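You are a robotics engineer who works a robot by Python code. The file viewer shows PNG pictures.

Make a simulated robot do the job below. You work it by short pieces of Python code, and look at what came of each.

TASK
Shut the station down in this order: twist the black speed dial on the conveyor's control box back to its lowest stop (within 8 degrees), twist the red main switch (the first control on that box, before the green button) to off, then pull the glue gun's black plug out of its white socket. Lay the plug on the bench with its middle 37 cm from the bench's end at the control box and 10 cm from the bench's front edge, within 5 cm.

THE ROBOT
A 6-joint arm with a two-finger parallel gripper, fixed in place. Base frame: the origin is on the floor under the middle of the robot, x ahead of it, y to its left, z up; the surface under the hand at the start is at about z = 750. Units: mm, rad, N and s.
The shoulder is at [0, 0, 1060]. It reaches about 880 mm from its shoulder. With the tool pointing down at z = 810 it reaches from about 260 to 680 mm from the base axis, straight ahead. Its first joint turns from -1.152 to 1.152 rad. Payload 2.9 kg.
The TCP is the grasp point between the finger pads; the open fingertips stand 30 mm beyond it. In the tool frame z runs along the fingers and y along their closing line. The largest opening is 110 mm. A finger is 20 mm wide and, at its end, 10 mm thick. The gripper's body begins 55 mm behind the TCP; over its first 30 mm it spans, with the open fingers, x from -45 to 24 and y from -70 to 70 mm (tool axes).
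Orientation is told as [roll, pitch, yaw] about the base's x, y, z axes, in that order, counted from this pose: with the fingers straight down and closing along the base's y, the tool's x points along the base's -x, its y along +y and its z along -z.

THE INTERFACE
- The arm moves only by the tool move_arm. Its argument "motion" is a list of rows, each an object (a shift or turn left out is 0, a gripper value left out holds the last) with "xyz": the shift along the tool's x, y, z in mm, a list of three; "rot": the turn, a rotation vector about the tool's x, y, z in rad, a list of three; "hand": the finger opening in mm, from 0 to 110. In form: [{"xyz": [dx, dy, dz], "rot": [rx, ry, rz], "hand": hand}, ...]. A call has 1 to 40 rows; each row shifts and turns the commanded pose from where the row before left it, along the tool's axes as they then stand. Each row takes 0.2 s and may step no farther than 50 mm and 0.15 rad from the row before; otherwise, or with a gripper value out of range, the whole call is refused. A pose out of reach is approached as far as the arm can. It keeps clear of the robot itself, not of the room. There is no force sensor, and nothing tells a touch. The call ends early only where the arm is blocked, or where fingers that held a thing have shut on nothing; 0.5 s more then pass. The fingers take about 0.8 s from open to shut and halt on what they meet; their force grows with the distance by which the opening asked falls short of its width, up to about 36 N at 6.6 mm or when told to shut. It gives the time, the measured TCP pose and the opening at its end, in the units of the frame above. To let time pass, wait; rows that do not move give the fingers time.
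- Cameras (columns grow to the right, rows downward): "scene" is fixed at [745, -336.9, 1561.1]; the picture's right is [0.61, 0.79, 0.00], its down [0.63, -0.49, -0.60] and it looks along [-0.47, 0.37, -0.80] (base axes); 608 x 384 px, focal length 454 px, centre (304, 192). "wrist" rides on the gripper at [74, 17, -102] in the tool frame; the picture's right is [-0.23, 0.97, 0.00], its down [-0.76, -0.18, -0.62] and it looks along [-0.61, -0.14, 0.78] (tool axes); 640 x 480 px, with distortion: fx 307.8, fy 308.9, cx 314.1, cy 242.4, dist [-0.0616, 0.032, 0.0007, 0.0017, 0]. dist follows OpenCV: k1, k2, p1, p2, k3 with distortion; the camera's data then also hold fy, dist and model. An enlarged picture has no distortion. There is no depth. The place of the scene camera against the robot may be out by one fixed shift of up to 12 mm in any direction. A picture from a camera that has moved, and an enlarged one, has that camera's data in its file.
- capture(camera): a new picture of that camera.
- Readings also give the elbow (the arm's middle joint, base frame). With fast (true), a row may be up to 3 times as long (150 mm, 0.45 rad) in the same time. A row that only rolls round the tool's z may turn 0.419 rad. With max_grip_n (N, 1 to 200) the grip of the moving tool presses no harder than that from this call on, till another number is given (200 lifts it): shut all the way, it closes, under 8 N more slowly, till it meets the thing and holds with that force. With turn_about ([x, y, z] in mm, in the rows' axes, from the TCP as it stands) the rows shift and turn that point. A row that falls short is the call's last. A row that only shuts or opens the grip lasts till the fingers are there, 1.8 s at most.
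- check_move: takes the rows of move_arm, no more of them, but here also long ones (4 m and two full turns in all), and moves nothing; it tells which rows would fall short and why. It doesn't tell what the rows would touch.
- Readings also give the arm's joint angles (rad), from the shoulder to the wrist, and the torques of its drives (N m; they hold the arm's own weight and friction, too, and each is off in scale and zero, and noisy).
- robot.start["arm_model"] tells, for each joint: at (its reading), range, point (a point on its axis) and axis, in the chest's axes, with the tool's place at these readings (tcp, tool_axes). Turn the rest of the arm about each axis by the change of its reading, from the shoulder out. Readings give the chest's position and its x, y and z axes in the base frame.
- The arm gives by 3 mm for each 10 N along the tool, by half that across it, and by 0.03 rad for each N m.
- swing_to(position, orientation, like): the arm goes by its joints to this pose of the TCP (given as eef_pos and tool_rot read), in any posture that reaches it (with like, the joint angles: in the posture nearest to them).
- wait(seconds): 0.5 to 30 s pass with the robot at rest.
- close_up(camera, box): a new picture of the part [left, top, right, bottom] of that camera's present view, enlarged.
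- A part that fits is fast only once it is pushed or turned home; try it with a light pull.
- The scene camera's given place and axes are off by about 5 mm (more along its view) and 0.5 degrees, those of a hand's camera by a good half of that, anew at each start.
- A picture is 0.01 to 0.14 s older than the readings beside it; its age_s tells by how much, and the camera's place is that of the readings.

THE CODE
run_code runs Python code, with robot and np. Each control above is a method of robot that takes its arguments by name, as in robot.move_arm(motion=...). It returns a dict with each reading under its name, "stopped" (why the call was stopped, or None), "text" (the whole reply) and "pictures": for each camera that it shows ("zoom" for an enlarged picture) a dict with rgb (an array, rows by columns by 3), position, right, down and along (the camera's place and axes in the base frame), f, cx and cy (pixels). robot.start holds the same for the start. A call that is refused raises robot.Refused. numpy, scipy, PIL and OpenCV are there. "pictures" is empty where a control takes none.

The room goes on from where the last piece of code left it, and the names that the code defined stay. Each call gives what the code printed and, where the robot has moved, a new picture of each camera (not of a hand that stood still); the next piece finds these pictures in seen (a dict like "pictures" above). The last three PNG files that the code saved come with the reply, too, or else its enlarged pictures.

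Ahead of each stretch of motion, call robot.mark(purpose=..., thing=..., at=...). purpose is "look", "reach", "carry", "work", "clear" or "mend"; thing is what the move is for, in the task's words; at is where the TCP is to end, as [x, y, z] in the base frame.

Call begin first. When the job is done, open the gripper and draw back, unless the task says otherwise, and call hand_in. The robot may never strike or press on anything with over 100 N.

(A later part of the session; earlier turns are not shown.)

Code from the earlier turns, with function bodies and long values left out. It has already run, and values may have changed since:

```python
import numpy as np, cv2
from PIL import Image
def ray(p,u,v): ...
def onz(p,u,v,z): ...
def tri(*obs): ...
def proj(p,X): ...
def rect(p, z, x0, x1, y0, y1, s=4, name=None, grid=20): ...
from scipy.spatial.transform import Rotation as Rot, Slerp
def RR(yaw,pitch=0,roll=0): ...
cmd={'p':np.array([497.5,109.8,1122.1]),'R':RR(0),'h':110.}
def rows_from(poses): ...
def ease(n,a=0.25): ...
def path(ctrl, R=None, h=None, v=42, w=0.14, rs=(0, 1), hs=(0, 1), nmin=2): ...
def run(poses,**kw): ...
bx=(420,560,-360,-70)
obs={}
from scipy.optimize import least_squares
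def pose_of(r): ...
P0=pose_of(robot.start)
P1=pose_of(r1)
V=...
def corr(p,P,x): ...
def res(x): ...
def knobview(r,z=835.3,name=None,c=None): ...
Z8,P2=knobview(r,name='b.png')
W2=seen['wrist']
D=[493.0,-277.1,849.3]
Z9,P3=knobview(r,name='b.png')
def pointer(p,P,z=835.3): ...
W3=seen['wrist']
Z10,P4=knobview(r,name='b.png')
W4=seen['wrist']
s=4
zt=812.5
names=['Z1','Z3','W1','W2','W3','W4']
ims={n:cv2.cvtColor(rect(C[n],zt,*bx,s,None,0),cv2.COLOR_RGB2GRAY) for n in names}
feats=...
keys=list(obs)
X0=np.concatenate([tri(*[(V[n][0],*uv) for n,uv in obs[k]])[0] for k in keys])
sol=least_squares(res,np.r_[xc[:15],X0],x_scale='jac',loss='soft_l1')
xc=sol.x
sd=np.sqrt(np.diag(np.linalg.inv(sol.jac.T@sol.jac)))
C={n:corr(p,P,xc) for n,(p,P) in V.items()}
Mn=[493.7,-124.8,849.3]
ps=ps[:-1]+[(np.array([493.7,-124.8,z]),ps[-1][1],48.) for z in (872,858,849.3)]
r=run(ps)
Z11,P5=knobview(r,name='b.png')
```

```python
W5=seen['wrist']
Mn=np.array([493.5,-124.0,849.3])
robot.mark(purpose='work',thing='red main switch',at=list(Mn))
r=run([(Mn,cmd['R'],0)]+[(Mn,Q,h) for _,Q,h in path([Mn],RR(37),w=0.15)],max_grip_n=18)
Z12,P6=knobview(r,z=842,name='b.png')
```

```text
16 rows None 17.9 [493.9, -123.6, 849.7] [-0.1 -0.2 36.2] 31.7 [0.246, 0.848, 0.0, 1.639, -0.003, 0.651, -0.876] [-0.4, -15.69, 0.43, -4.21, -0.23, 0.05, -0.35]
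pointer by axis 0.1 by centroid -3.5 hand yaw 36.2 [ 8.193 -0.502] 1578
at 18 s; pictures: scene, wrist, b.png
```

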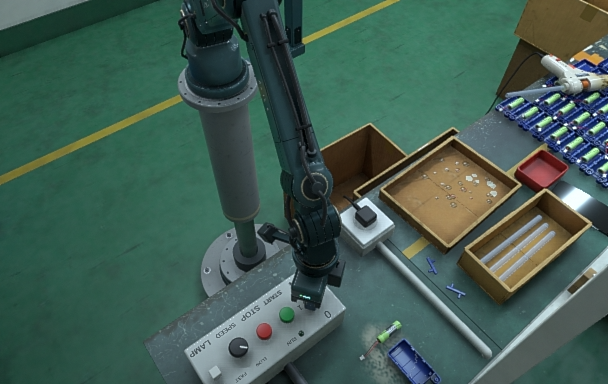

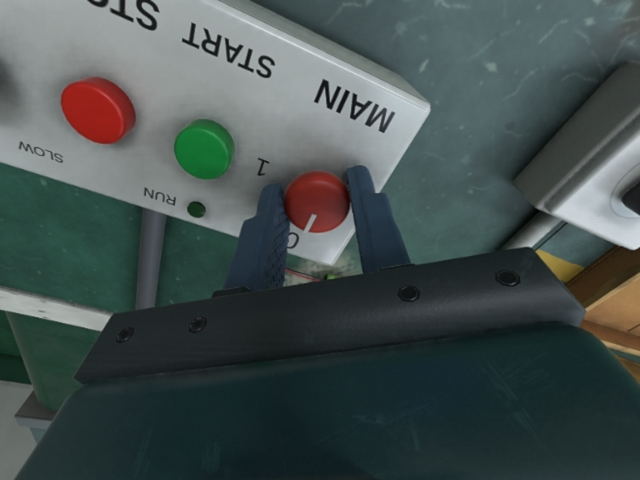

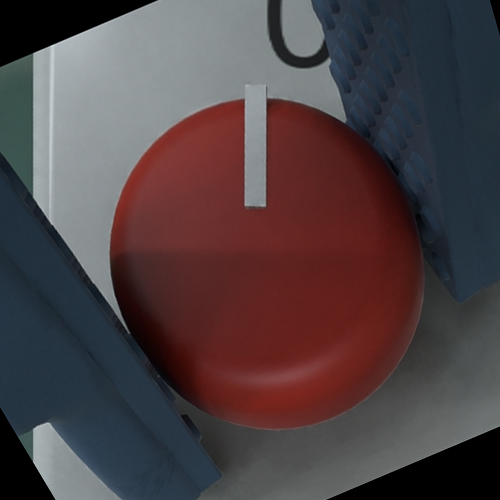

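```python
W6=seen['wrist']
print(tri((C['Z2'],309,203),(C['Z4'],261,186)),tri((C['Z2'],360,167),(C['Z4'],380,153)))
a=rect(C['Z2'],821,330,480,10,130,4,None,20);b=rect(C['Z4'],821,330,480,10,130,4,None,20)
Image.fromarray(np.hstack([a,b])).save('a.png')
a=rect(C['Z2'],794,330,480,10,130,4,None,20);b=rect(C['Z4'],794,330,480,10,130,4,None,20)
Image.fromarray(np.hstack([a,b])).save('b.png')
```

```text
(array([437. ,  55.4, 817.4]), [0.4, 0.4]) (array([437.4,  83.3, 818.8]), [0.3, 0.3])
at 18 s; pictures: a.png, b.png
```

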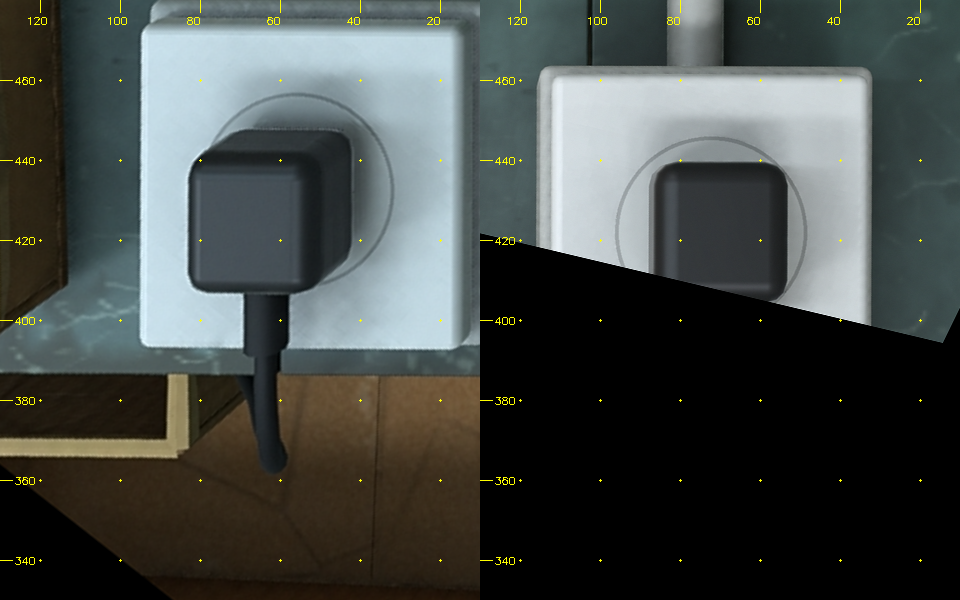

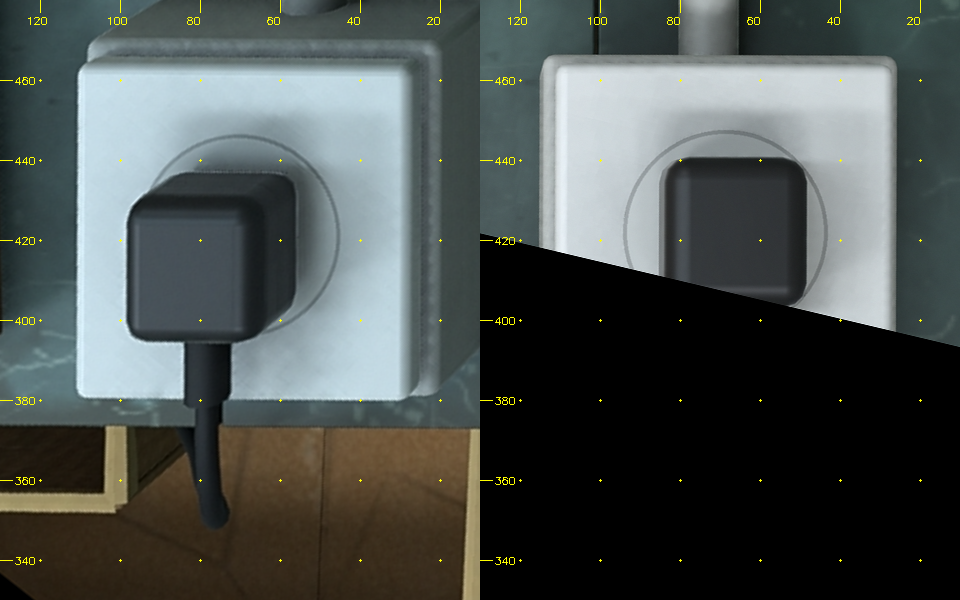

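```python
robot.mark(purpose='clear',thing='red main switch',at=[493.5,-124,880])
r=run([(cmd['p'],cmd['R'],46.)]+[(np.array([493.5,-124,z]),cmd['R'],None) for z in (858,880)])
robot.mark(purpose='reach',thing="glue gun's black plug",at=[421.5,69,828])
r=run(path([[490,-115,915],[421.5,69,925],[421.5,69,875]],RR(0),56,v=42))
P7=pose_of(r);W7=robot.capture(camera='wrist')['pictures']['wrist']
Z13=robot.close_up(camera='wrist',box=[200,70,440,250])['pictures']['zoom']
Z14=robot.close_up(camera='scene',box=[170,250,360,384])['pictures']['zoom']
Z15=robot.close_up(camera='scene',box=[305,160,425,250])['pictures']['zoom']
```

```text
3 rows None 19.4 [493.7, -125.0, 880.0] [-0.1 -0.1 37. ] 45.6 [0.248, 0.791, 0.0, 1.635, 0.0, 0.714, -0.892] [-0.76, -15.68, 0.13, -4.59, -0.08, 0.2, 0.03]
8 rows None 21.4 [423.2, 68.5, 876.8] [-0.2 -0.1 -0.2] 55.9 [-0.162, 0.656, 0.0, 1.962, 0.002, 0.527, 0.164] [-0.32, -13.68, 0.57, -3.41, -0.2, 0.13, 0.0]
at 21 s; pictures: scene, wrist, 033_zoom.png, 034_zoom.png, 035_zoom.png
```

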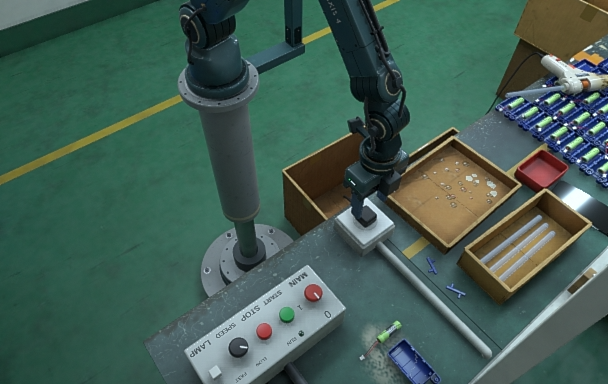

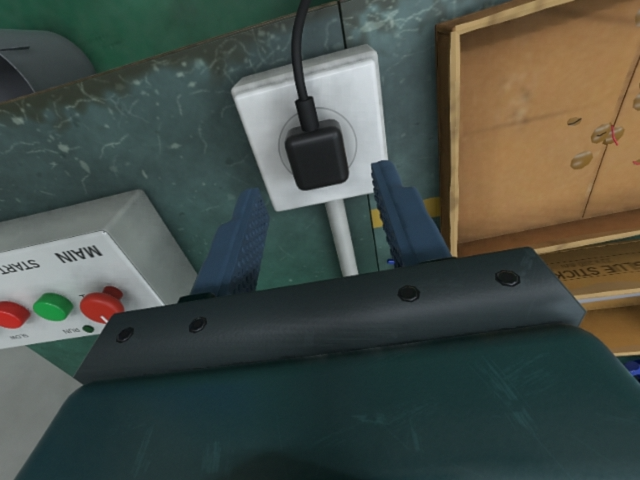

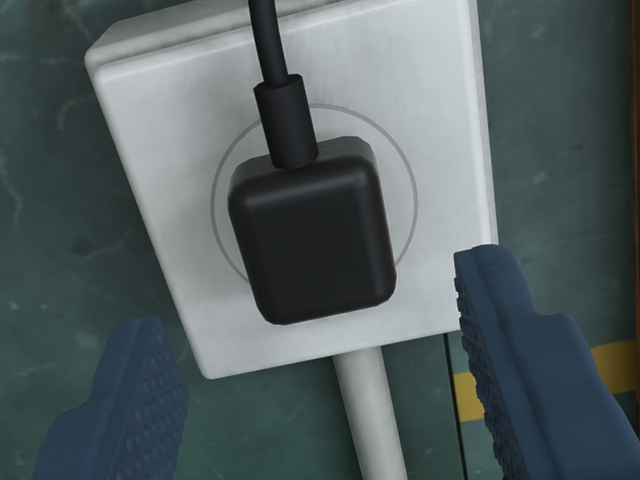

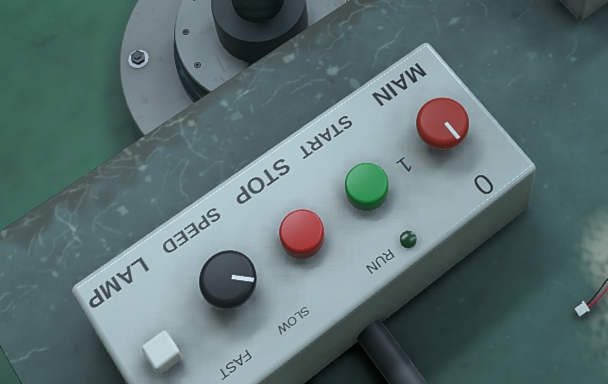

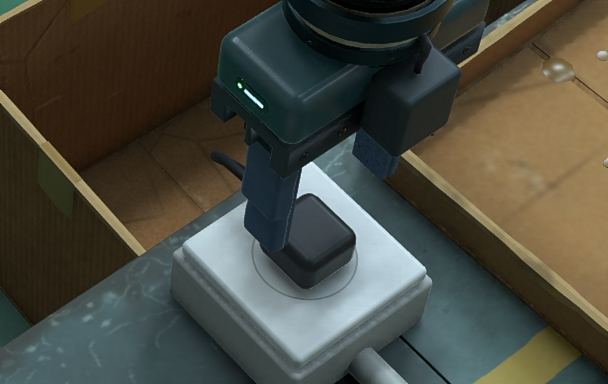

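```python
V.update(W5=(W5,P5),W6=(W6,P6),W7=(W7,P7),Z13=(Z13,P7),Z15=(Z15,None))
obs['yellow']+= [('Z13',(454,374))]
obs['s1']+=[('Z13',(208,378))]
obs['s3']=[('Z2',(168,180)),('Z13',(99,72))]
obs['bx1']=[('Z1',(428,44)),('Z3',(439,62)),('W5',(223,81)),('W6',(428,103)),('W7',(102,231))]
obs['bx1b']=[('Z3',(494,37)),('W5',(248,58)),('W7',(141,189))]
obs['bx2b']=[('Z3',(602,262)),('Z1',(530,207)),('W5',(403,124))]
obs['conn']=[('Z1',(581,309)),('Z3',(629,384)),('W5',(471,183)),('W4',(583,188)),('W3',(622,130))]
C={n:corr(p,P,xc) for n,(p,P) in V.items()}
zt=818.5
ims={n:cv2.cvtColor(rect(C[n],zt,*bx,s,None,0),cv2.COLOR_RGB2GRAY) for n in ['Z1','W5','W6','W7']}
for k,(_,_,hx,hy) in feats.items():
    x,y,_=onz(C['Z1'],*obs[k][0][1],zt)
    rr,cc=int((bx[1]-x)*s),int((bx[3]-y)*s);T=ims['Z1'][rr-hx*s:rr+hx*s,cc-hy*s:cc+hy*s]
    for n in ['W5','W6','W7']:
        m=5*s;A=ims[n][rr-hx*s-m:rr+hx*s+m,cc-hy*s-m:cc+hy*s+m]
        M=cv2.matchTemplate(A,T,cv2.TM_CCOEFF_NORMED);_,mx,_,loc=cv2.minMaxLoc(M)
        X=[x-(loc[1]-m)/s,y-(loc[0]-m)/s,zt]
        if mx>0.85:obs[k].append((n,proj(C[n],X)))
keys=list(obs);X0=np.concatenate([tri(*[(V[n][0],*uv) for n,uv in obs[k]])[0] for k in keys])
PS=[P0,P1,P2,P3,P4,P5,P6,P7];nP=len(PS);off=15+3*len(keys)
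def camset(x):
    C={}
    for n,(p,P) in V.items():
        q=corr(p,P,x)
        if P is not None:
            i=[j for j in range(nP) if PS[j] is P][0];e=x[off+6*i:off+6*i+6];dR=Rot.from_rotvec(e[3:]).as_matrix()
            q['position']=P[0]+e[:3]+dR@(q['position']-P[0])
            for k in('right','down','along'):q[k]=dR@q[k]
        C[n]=q
    return C
def res2(x):
    C=camset(x)
    o=[x[0:3]/7,x[3:6]/0.006,x[6:9]/2.2,x[9:12]/0.004,x[off:]/np.tile([.5,.5,.5,.002,.002,.002],nP)]
    fx,fy,fz=x[12:15];o.append([(fx-7)/3,(fy-1)/1,(fz-30)/1])
    for n,uv,y in(('F1',(349,133),-25),('F2',(198,158),25),('W0',(208,198),-55),('W0',(428,152),55)):
        p,R=V[n][1];q=corr(*V[n],x);o.append((proj(q,p+R@[fx,y+np.sign(y)*fy,fz])-uv)/(q['f']/308)/(0.7 if n[0]=='F' else 1.5))
    for i,k in enumerate(keys):
        for n,uv in obs[k]:
            f0=454 if V[n][1] is None else 308
            o.append((proj(C[n],x[15+3*i:18+3*i])-uv)/(C[n]['f']/f0)/(0.35 if k in feats else 0.8))
    return np.concatenate(o)
sol=least_squares(res2,np.r_[np.zeros(12),7,1,30,X0,np.zeros(6*nP)],x_scale='jac',loss='soft_l1');xc=sol.x
sd=np.sqrt(np.diag(np.linalg.inv(sol.jac.T@sol.jac)))
print(sol.cost,xc[:15],sd[:15])
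for i,k in enumerate(keys):print(k,xc[15+3*i:18+3*i],sd[15+3*i:18+3*i])
C=camset(xc)
print('plug',tri((C['Z2'],309,203),(C['Z4'],261,186),(C['Z13'],270,318)),tri((C['Z2'],360,167),(C['Z4'],380,153),(C['Z13'],390,294)))
a=rect(C['Z2'],816,370,480,10,130,4,None,20);b=rect(C['Z13'],816,370,480,10,130,4,None,20)
c=rect(C['Z2'],791,370,480,10,130,4,None,20);d=rect(C['Z13'],791,370,480,10,130,4,None,20)
Image.fromarray(np.vstack([np.hstack([a,b]),np.hstack([c,d])])).save('a.png')
```

```text
28.028998768767877 [ 0.42  -4.596  1.489  0.001  0.    -0.     2.873 -1.22  -8.138  0.004 -0.004  0.002  7.905  1.66  30.525] [3.491 3.573 3.779 0.004 0.004 0.003 0.61  0.54  2.665 0.002 0.003 0.002 1.261 0.81  1.186]
MAIN [ 450.725 -124.566  816.27 ] [0.426 0.408 2.694]
START [ 450.905 -182.267  816.285] [0.433 0.433 2.781]
STOP [ 451.227 -228.517  816.323] [0.431 0.394 2.756]
SPEED [ 451.383 -271.441  816.348] [0.458 0.468 2.775]
0 [ 533.298 -124.43   816.136] [0.595 0.638 2.808]
RUN [ 532.419 -201.173  816.248] [0.517 0.434 2.728]
SLOW [ 529.095 -259.909  816.304] [0.503 0.529 2.773]
sp_tip [ 508.183 -282.318  838.69 ] [0.555 1.029 3.104]
sp_in [ 496.602 -278.576  839.678] [0.556 0.998 3.09 ]
m_tip [ 493.787 -139.89   838.807] [0.87  1.09  3.182]
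m_in [ 494.305 -127.966  838.863] [0.872 1.084 3.191]
yellow [507.307  99.255 749.382] [1.252 0.855 3.312]
s1 [462.794  27.792 793.637] [0.934 0.79  3.076]
s2 [462.589 109.996 792.292] [1.065 1.054 4.122]
LAMP [ 451.648 -325.455  816.321] [0.536 0.754 2.915]
1 [ 494.35  -154.232  816.243] [0.51  0.426 2.744]
FAST [ 529.257 -297.445  816.132] [0.596 0.587 2.796]
corner [ 349.965 -400.322  748.447] [1.295 1.876 3.868]
s3 [380.524  28.457 792.12 ] [0.733 0.902 3.489]
bx1 [437.294 -93.694 813.225] [0.557 0.529 2.791]
bx1b [437.401 -92.411 753.705] [0.641 0.723 3.024]
bx2b [544.56  -92.476 750.77 ] [0.95  0.801 3.391]
conn [ 613.726 -109.786  754.442] [0.845 0.697 2.822]
plug (array([436.2,  54.8, 816.8]), [0.5, 0.9, 0.5]) (array([436.4,  82.9, 817.6]), [0.5, 0.5, 0.2])
at 21 s; pictures: a.png
```

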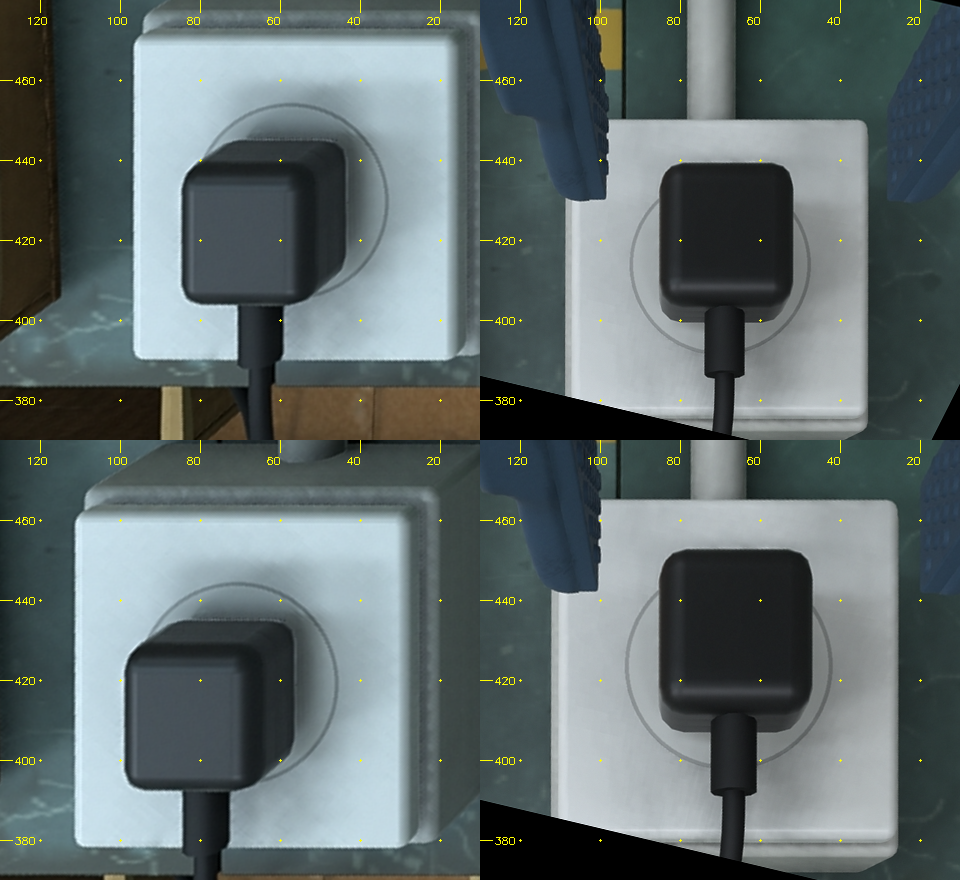

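```python
G=[421.3,68.7,830.5]
robot.mark(purpose='reach',thing="glue gun's black plug",at=G)
ps=path([G],v=16);ps.append((ps[-1][0],ps[-1][1],0))
r=run(ps,max_grip_n=200)
P8=pose_of(r);Z16=robot.close_up(camera='wrist',box=[200,90,440,270])['pictures']['zoom']
Z17=robot.close_up(camera='scene',box=[315,180,415,260])['pictures']['zoom']
```

```text
5 rows None 23.5 [421.3, 69.9, 830.3] [0.  0.3 0. ] 32.9 [-0.164, 0.763, 0.0, 1.96, 0.0, 0.422, 0.164] [0.51, -13.79, 0.46, -4.22, 0.34, -0.19, 0.05]
at 24 s; pictures: scene, wrist, 038_zoom.png, 039_zoom.png
```

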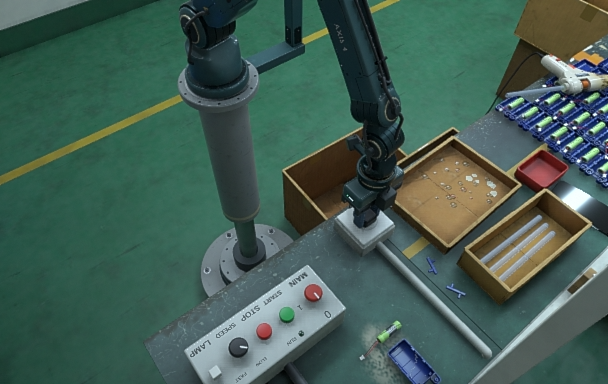

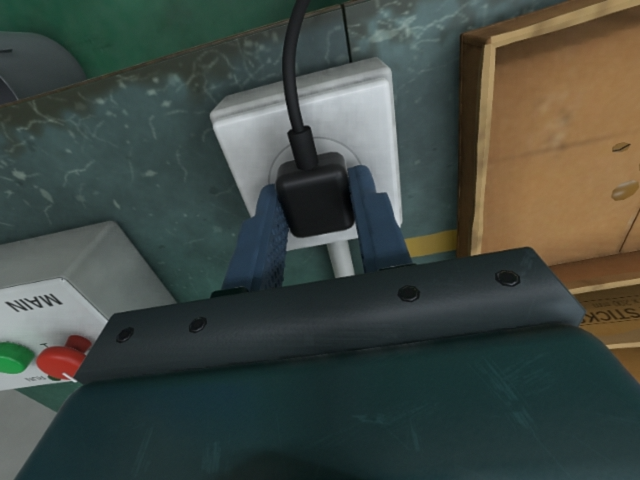

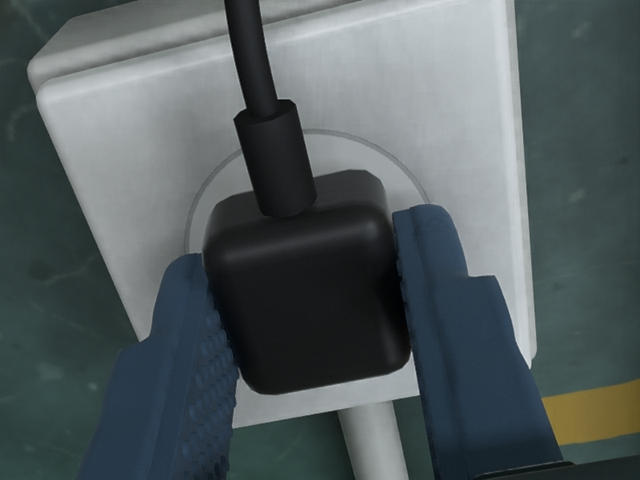

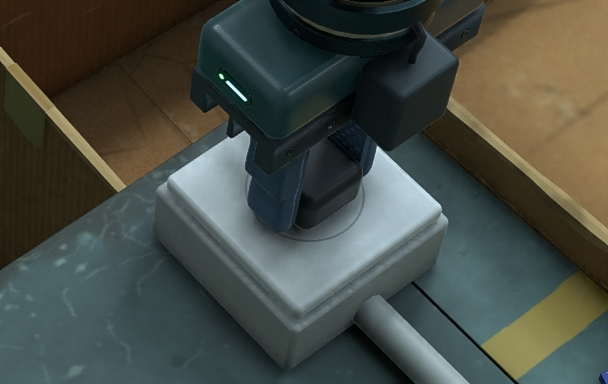

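```python
robot.mark(purpose='work',thing="glue gun's black plug",at=[421.3,69.6,878])
r=run([(np.array([421.3,69.6,z]),cmd['R'],None) for z in (833,837,842,848,855,863,872,878)])
P9=pose_of(r);Z18=robot.close_up(camera='wrist',box=[200,90,440,270])['pictures']['zoom']
Z19=robot.close_up(camera='scene',box=[315,170,415,250])['pictures']['zoom']
```

```text
8 rows None 25.4 [421.7, 70.4, 878.4] [ 0.  -0.1 -0.1] 32.9 [-0.166, 0.648, 0.0, 1.965, 0.0, 0.531, 0.168] [-0.87, -13.36, 0.41, -3.82, -0.08, 0.19, 0.07]
at 25 s; pictures: scene, wrist, 042_zoom.png, 043_zoom.png
```

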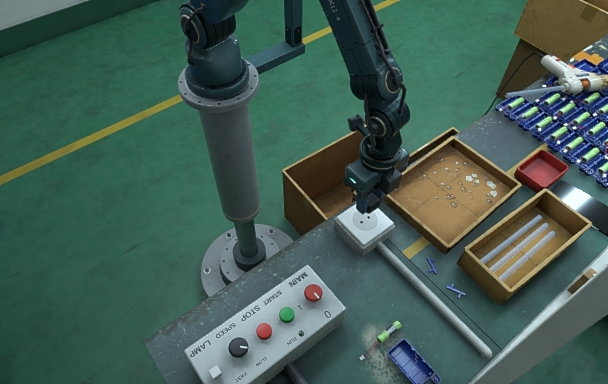

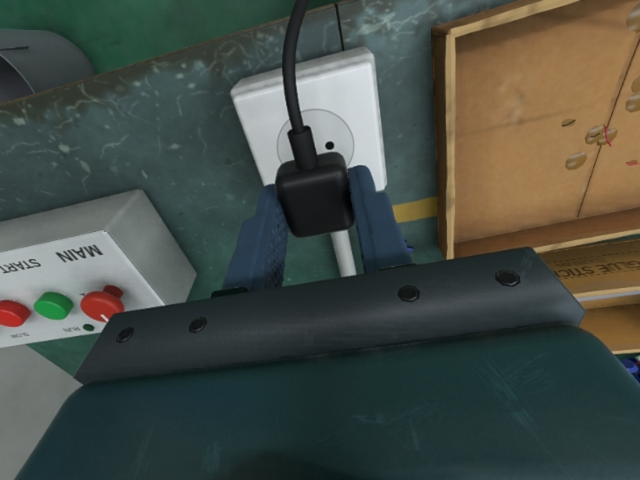

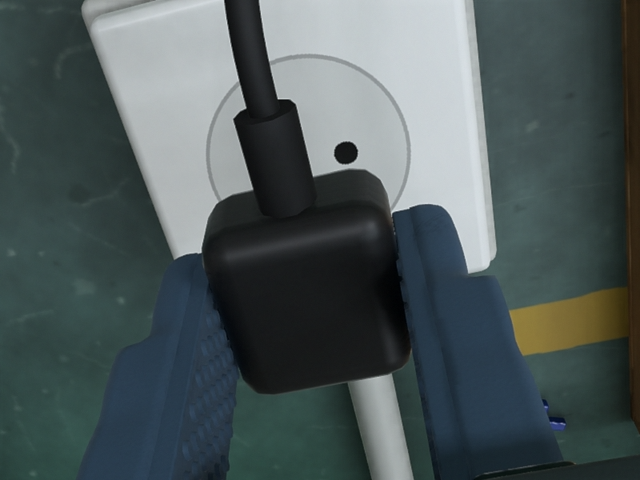

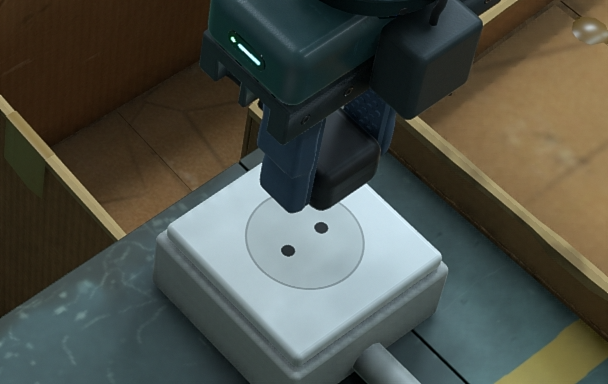

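```python
acc=[]
for i in range(6):
    Z20=robot.close_up(camera='scene',box=[350,195,388,225])['pictures']['zoom'];acc.append(Z20['rgb'].astype(float))
im=np.mean(acc,0);im=(255*(im/255)**0.7).astype('u1');q=corr(Z20,None,xc);im2=im.copy()
print('holes',onz(corr(Z19,None,xc),287.5,250.5,795),onz(corr(Z19,None,xc),321,227.5,795),tri((corr(Z19,None,xc),321,227.5),(corr(Z18,P9,xc),345.5,152.5)))
for L in (0,10,15,19,25):
    for dy in(-9.5,9.5):
        u=proj(q,[421.5,69.8+dy,843-L]);cv2.circle(im2,tuple(int(a) for a in u),2,(255,255,0),-1)
Image.fromarray(np.hstack([im,im2])).save('a.png')
```

```text
holes [420.99   59.021 795.   ] [421.075  78.058 795.   ] (array([421.6,  77.9, 795.8]), [0.3, 0.3])
at 25 s; pictures: a.png
```

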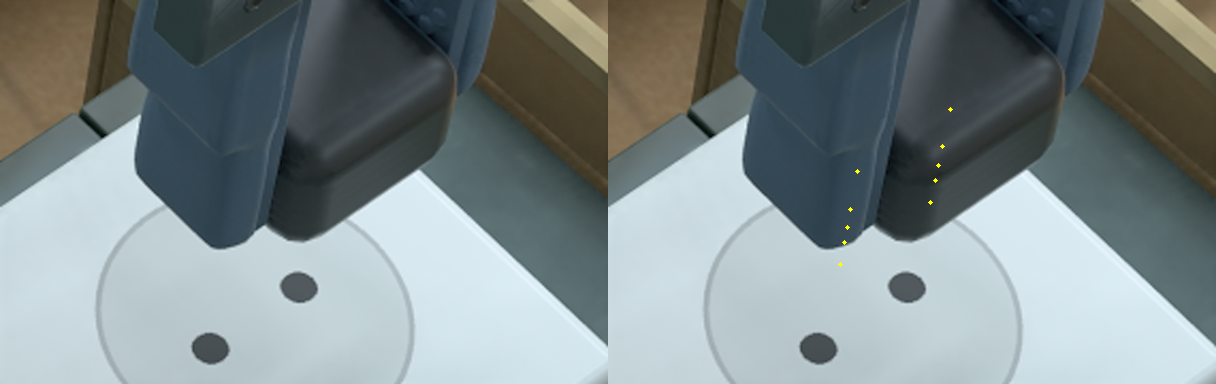

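```python
robot.mark(purpose='carry',thing="glue gun's black plug",at=[450,-29,802])
ps=path([[440,0,885],[450,-29,885],[450,-29,870],[450,-29,812]],v=30)
ps=ps[:-1]+[(np.array([450,-29,z]),cmd['R'],None) for z in (808,804,802)]
print(np.array([p[0] for p in ps]))
r=run(ps)
P10=pose_of(r);Z21=robot.close_up(camera='wrist',box=[200,90,440,270])['pictures']['zoom']
Z22=robot.close_up(camera='scene',box=[290,225,390,305])['pictures']['zoom']
```

```text
[[423.519  61.385 878.809]
 [430.321  36.75  880.901]
 [438.578   8.019 881.663]
 [446.777 -19.013 873.662]
 [449.775 -28.331 846.176]
 [449.998 -28.993 820.548]
 [450.    -29.    808.   ]
 [450.    -29.    804.   ]
 [450.    -29.    802.   ]]
9 rows None 27.4 [450.4, -27.5, 804.0] [ 0.   0.2 -0.2] 32.9 [0.061, 0.859, 0.0, 1.861, 0.0, 0.426, -0.061] [0.19, -13.47, 0.4, -3.37, -0.04, -0.07, -0.01]
at 28 s; pictures: scene, wrist, 052_zoom.png, 053_zoom.png
```

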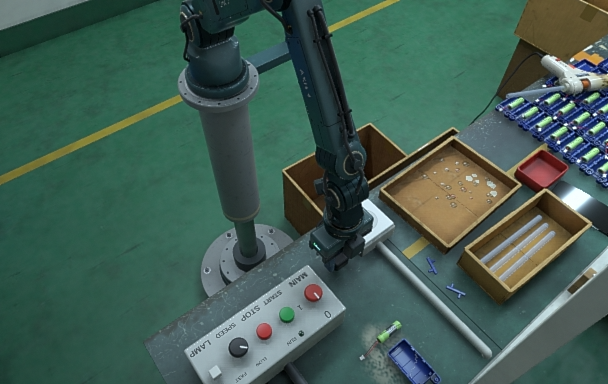

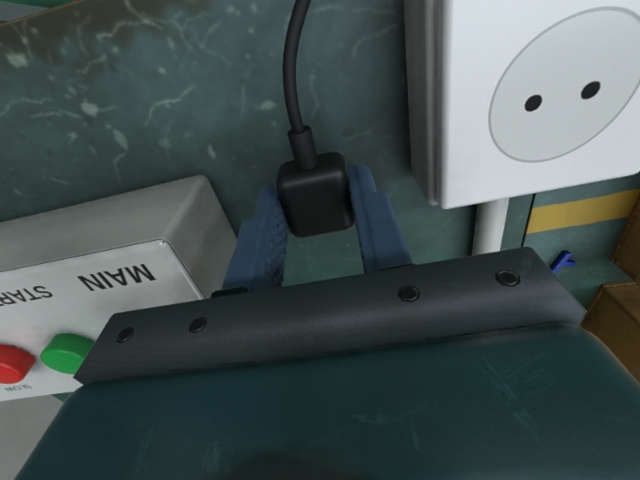

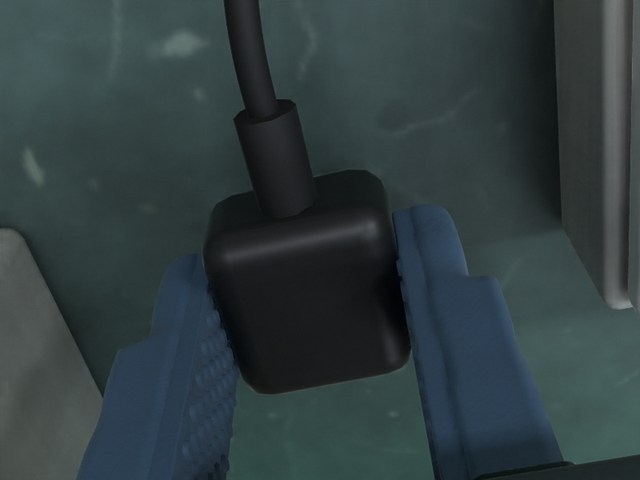

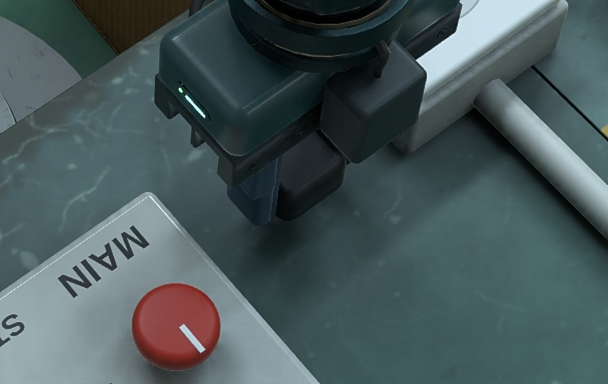

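```python
r=run([(np.array([450,-29,800.]),cmd['R'],None)])
```

```text
1 rows None 27.9 [450.4, -27.5, 803.9] [ 0.   0.2 -0.2] 32.9 [0.061, 0.859, 0.0, 1.859, 0.0, 0.428, -0.061] [-0.42, -11.39, 0.25, -3.18, 0.09, -0.31, 0.01]
at 28 s; pictures: scene, wrist
```

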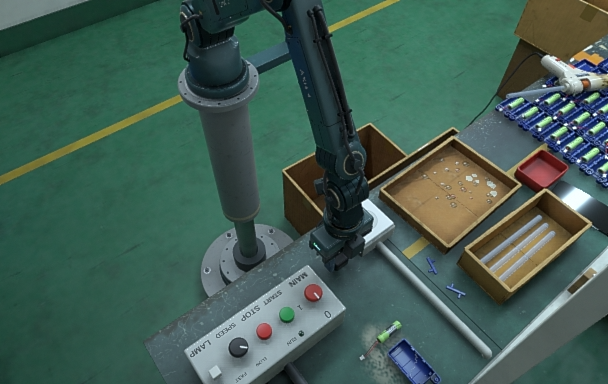

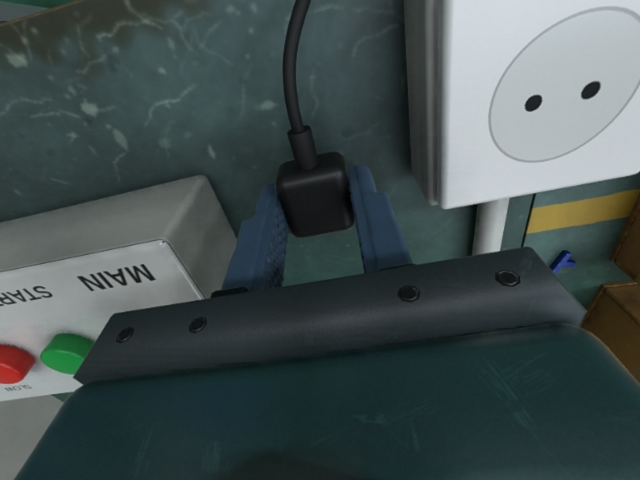

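```python
c16=corr(Z16,P8,xc)
print('relief end top',tri((C['Z2'],253,113),(C['Z13'],279,86),(c16,266,116)))
print('relief end centre',tri((C['Z2'],255,119),(C['Z13'],277,83),(c16,265,110)))
print('relief side',tri((C['Z13'],254,88),(c16,234,118)),tri((C['Z13'],302,77),(c16,296,104)))
print('rear bottom edge',onz(c16,225,197,795.5),onz(c16,365,170,795.5))
def lay(th_end,zend=0.):
    out=[];n=8
    for f in ease(n):
        th=th_end*f;yaw=-3.6*min(1,f*2.5);R=RR(yaw,-th)
        rad=np.array([np.cos(np.radians(-3.6)),np.sin(np.radians(-3.6)),0])
        pin=np.array([450,-28.3,750])+rad*29*np.sin(np.radians(th))+[0,0,(1.5+1.5*np.sin(np.pi*f)) if f<0.999 else zend]
        out.append((pin-54*R[:,2],R,None))
    return out
ps=lay(38)
for p,R,_ in ps:print(p,R[:,2])
print(robot.check_move(motion=rows_from(ps))['text'])
```

```text
relief end top (array([387.1,  68.9, 813.7]), [0.9, 0.7, 0.5])
relief end centre (array([387.6,  68.7, 810. ]), [0.1, 0.4, 0.4])
relief side (array([388.9,  63. , 805. ]), [0.0, 0.0]) (array([389.7,  73.3, 802.8]), [0.1, 0.1])
rear bottom edge [405.807  55.471 795.5  ] [406.613  82.385 795.5  ]
[449.308 -28.341 805.675] [ 0.028 -0.    -1.   ]
[447.238 -28.345 805.92 ] [ 0.11  -0.003 -0.994]
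[444.522 -28.08  805.485] [ 0.219 -0.011 -0.976]
[441.877 -27.789 804.058] [ 0.325 -0.02  -0.946]
[439.324 -27.628 801.606] [ 0.427 -0.027 -0.904]
[436.901 -27.476 798.21 ] [ 0.524 -0.033 -0.851]
[435.188 -27.368 795.151] [ 0.592 -0.037 -0.805]
[434.639 -27.334 792.553] [ 0.614 -0.039 -0.788]
every row is in reach
at 28 s; pictures: scene, wrist
```

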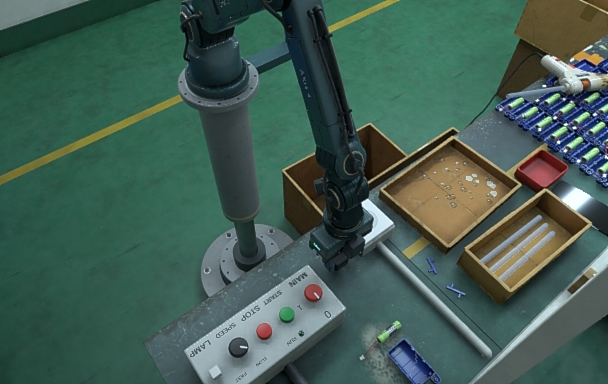

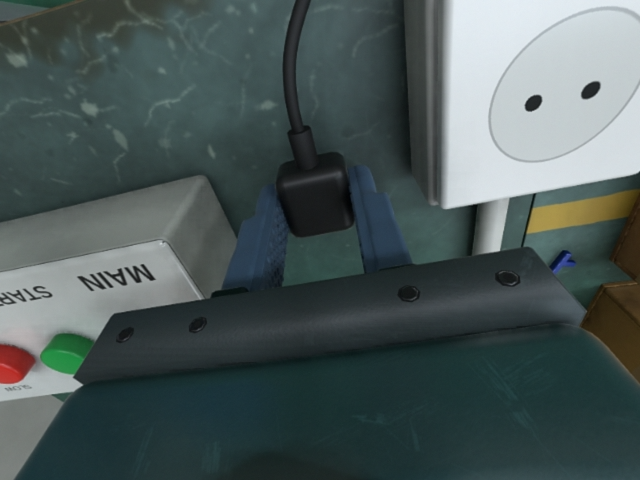

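```python
ps=lay(39.5,0.0)
robot.mark(purpose='carry',thing="glue gun's black plug",at=[float(a) for a in ps[-1][0]])
r=run(ps);print(ps[-1][0])
P11=pose_of(r);Z23=robot.close_up(camera='wrist',box=[200,90,440,270])['pictures']['zoom']
Z24=robot.close_up(camera='scene',box=[290,225,390,305])['pictures']['zoom']
```

```text
8 rows None 29.8 [433.9, -25.8, 794.7] [ -0.1 -39.2  -3.6] 32.9 [0.059, 0.904, 0.0, 2.33, 0.005, -0.775, 0.007] [-0.14, -11.87, 0.46, -1.37, -0.09, -0.73, 0.08]
[434.129 -27.302 791.668]
at 30 s; pictures: scene, wrist, 060_zoom.png, 061_zoom.png
```

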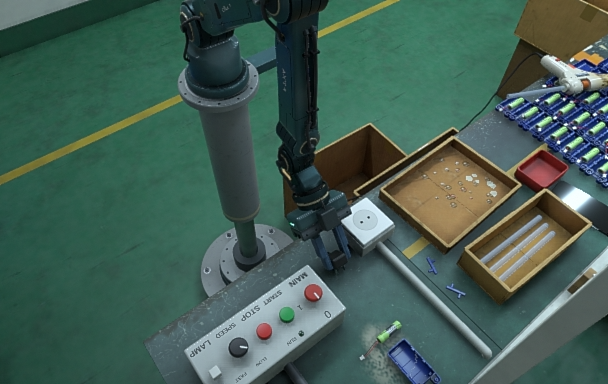

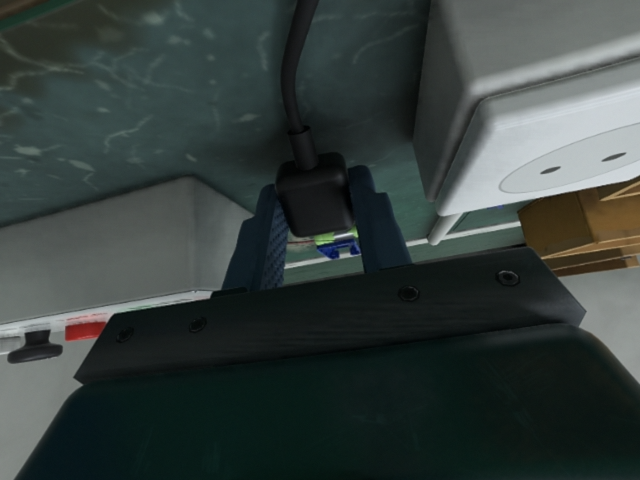

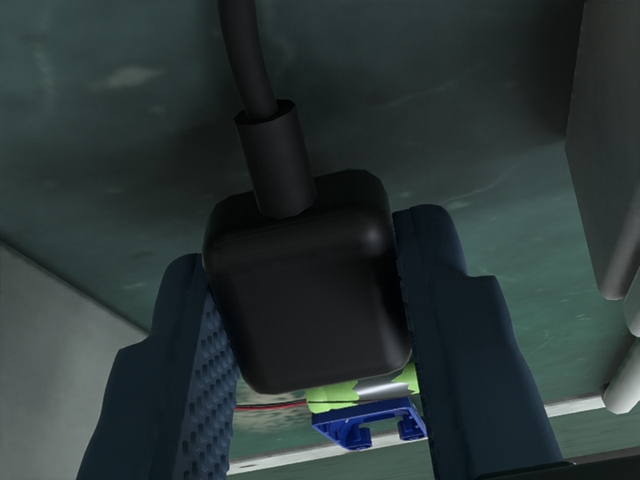

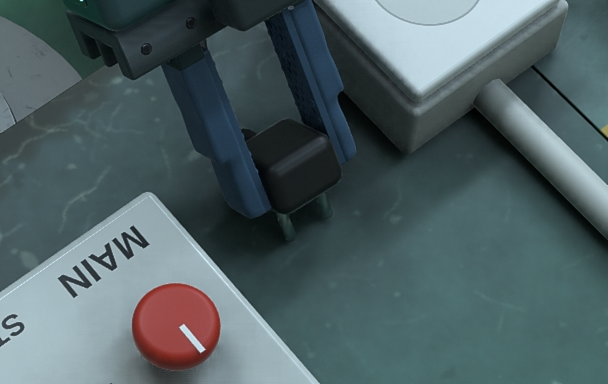

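```python
robot.mark(purpose='clear',thing="glue gun's black plug",at=[400,-27,930])
p=cmd['p']+[0,0,1.8]
r=run([(p,cmd['R'],36.),(p,cmd['R'],46.)])
P12=pose_of(r);Z25=robot.close_up(camera='wrist',box=[200,90,440,270])['pictures']['zoom']
Z26=robot.close_up(camera='scene',box=[290,225,390,305])['pictures']['zoom']
```

```text
2 rows None 30.7 [434.5, -26.1, 794.0] [ -0.1 -39.2  -3.6] 45.8 [0.058, 0.904, 0.0, 2.325, 0.005, -0.771, 0.009] [-0.47, -12.5, 0.39, -0.83, -0.02, -0.76, 0.07]
at 31 s; pictures: scene, wrist, 064_zoom.png, 065_zoom.png
```

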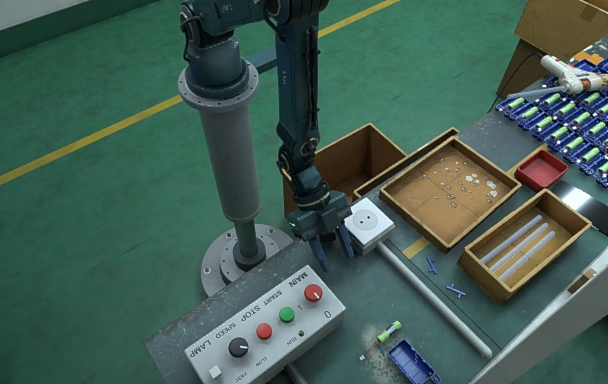

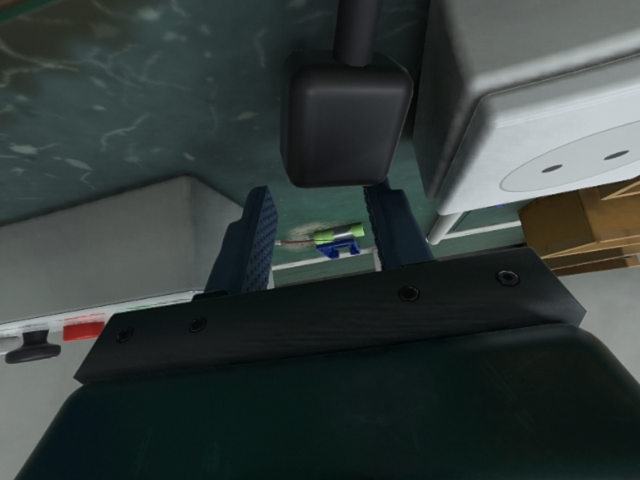

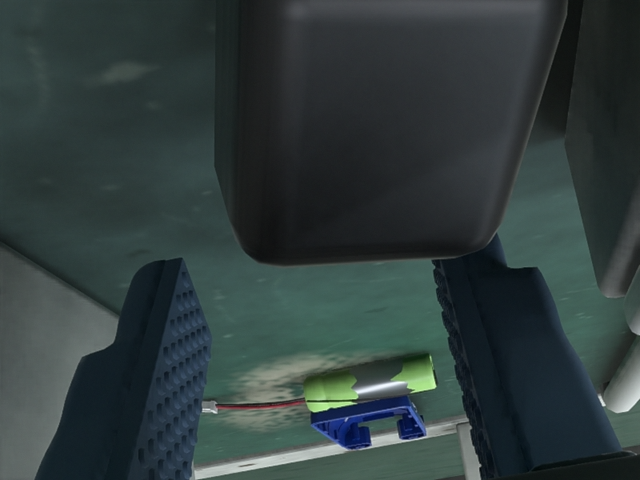

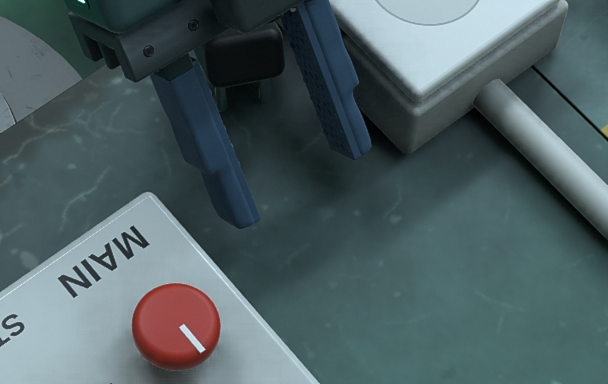

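```python
W12a=seen['wrist']
o=robot.capture(camera='wrist');W12=o['pictures']['wrist'];print(o['text'][:200])
print(np.abs(W12['rgb'].astype(float)-W12a['rgb'])[0:200,260:430].mean(),np.abs(W12['rgb'].astype(float)-W12a['rgb'])[0:200,60:230].mean())
Z27=robot.close_up(camera='wrist',box=[200,0,480,210])['pictures']['zoom']
Z28=robot.close_up(camera='scene',box=[300,215,370,270])['pictures']['zoom']
g=lambda p:(255*(p['rgb']/255.)**0.6).astype('u1')
Image.fromarray(g(Z27)).save('a.png');Image.fromarray(g(Z28)).save('b.png')
Z29=robot.close_up(camera='scene',box=[250,120,450,290])['pictures']['zoom'];Image.fromarray(g(Z29)).save('c.png')
```

```text
taken
0.8549117647058824 0.9145882352941177
at 31 s; pictures: a.png, b.png, c.png
```

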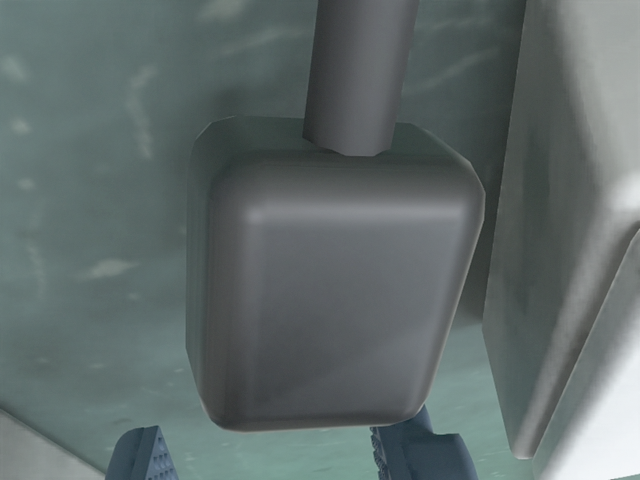

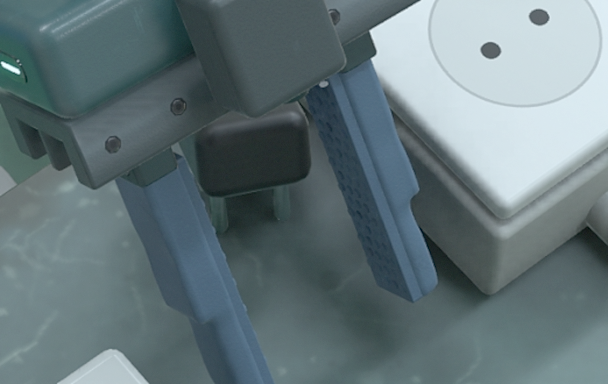

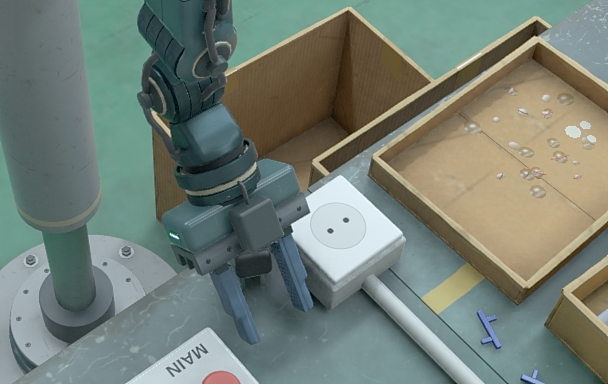

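```python
c28=corr(Z28,None,xc);c27=corr(Z27,P12,xc);c24=corr(Z24,None,xc);c23=corr(Z23,P11,xc)
a,b=onz(c28,221,229,751.5),onz(c28,283,220,751.5);print('pins now',a,b,np.degrees(np.arctan2(-(b-a)[0],(b-a)[1])))
print('pins before',onz(c24,291,238,751.5),onz(c24,328,215,751.5))
# rounded box model, fitted to the outlines
def model(h=(18,16.5,12.5),rr=4.5):
    ph=np.random.RandomState(0).randn(300,3);ph/=np.linalg.norm(ph,axis=1)[:,None]
    return np.sign(ph)*(np.array(h)-rr)+rr*ph
Mp=model()
def sil_res(c,pts,X):
    uv=np.array([proj(c,x) for x in X]).astype('f4');hull=cv2.convexHull(uv)
    return np.array([cv2.pointPolygonTest(hull,(float(u),float(v)),True) for u,v in pts])
o27=[(188,200),(186,290),(187,360),(200,405),(215,426),(250,431),(320,429),(390,424),(420,410),(445,335),(470,255),(484,200),(470,162),(420,127),(290,118),(235,116),(205,128)]
o28=[(196,150),(200,180),(210,195),(250,191),(290,184),(310,170),(310,140),(305,112),(240,120)]
def pl(x):return Rot.from_euler('xyz',[0,x[4],x[3]],degrees=True)
def f(x):
    X=pl(x).apply(Mp)+x[:3]
    pins=pl(x).apply([[0,-9.5,-31.5],[0,9.5,-31.5]])+x[:3]
    return np.r_[sil_res(c27,o27,X)/6,sil_res(c28,o28,X)/3,(proj(c28,pins[0])-(221,229))/3,(proj(c28,pins[1])-(283,220))/3]
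s_=least_squares(f,[395,-15,775,-20,-39],diff_step=None,x_scale=1,jac=lambda x:np.array([(f(x+e*0.1)-f(x-e*0.1))/0.2 for e in np.eye(5)]).T);print(s_.x,s_.cost)
xp=s_.x
print('pins',pl(xp).apply([[0,-9.5,-31.5],[0,9.5,-31.5]])+xp[:3],'relief',pl(xp).apply([-34,0,-5])+xp[:3],'rear edge',pl(xp).apply([-18,0,-12.5])+xp[:3])
```

```text
pins now [400.704 -22.688 751.5  ] [409.543  -6.371 751.5  ] -28.447275068893283
pins before [464.575 -38.938 751.5  ] [465.982 -20.084 751.5  ]
[391.964  -7.856 776.272 -30.702 -49.78 ] 119.13382563758431
pins [[407.795 -28.305 755.931]
 [417.496 -11.968 755.931]] relief [376.37    1.405 747.082] rear edge [390.177  -6.794 754.456]
at 31 s; pictures: none, as the robot has not moved
```

```python
robot.mark(purpose='mend',thing="glue gun's black plug",at=[391,-9,800])
ps=path([[434,-27,855],[420,-22,862],[391,-9,862]],RR(-28),46,v=30,rs=(0.12,1))
for p,R,_ in ps:print(p,p+R@[0,40,30])
print(robot.check_move(motion=rows_from(ps))['text'])
r=run(ps)
P13=pose_of(r);Z30=robot.close_up(camera='wrist',box=[180,0,460,210])['pictures']['zoom']
Z31=robot.close_up(camera='scene',box=[280,200,380,275])['pictures']['zoom']
Image.fromarray(g(Z30)).save('a.png');Image.fromarray(g(Z31)).save('b.png')
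```

```text
[434.11  -27.281 796.674] [455.666  11.442 773.526]
[433.871 -27.155 806.29 ] [455.431  11.512 783.052]
[432.82  -26.71  820.672] [454.335  11.236 796.233]
[430.379 -25.729 834.849] [451.665  11.543 809.203]
[425.213 -23.653 848.1  ] [446.091  13.005 821.262]
[415.46  -19.631 857.684] [435.76   16.484 829.691]
[402.713 -14.178 861.409] [422.274  21.475 832.319]
[393.928 -10.308 861.973] [412.912  25.087 832.194]
[391.  -9. 862.] [409.779  26.318 832.   ]
every row is in reach
9 rows None 33.6 [389.8, -9.6, 863.5] [  0.2  -0.1 -27.9] 45.8 [0.024, 0.63, 0.0, 2.107, -0.003, 0.401, 0.463] [-0.63, -13.07, 0.34, -2.91, -0.15, 0.02, 0.04]
at 34 s; pictures: scene, wrist, a.png, b.png
```

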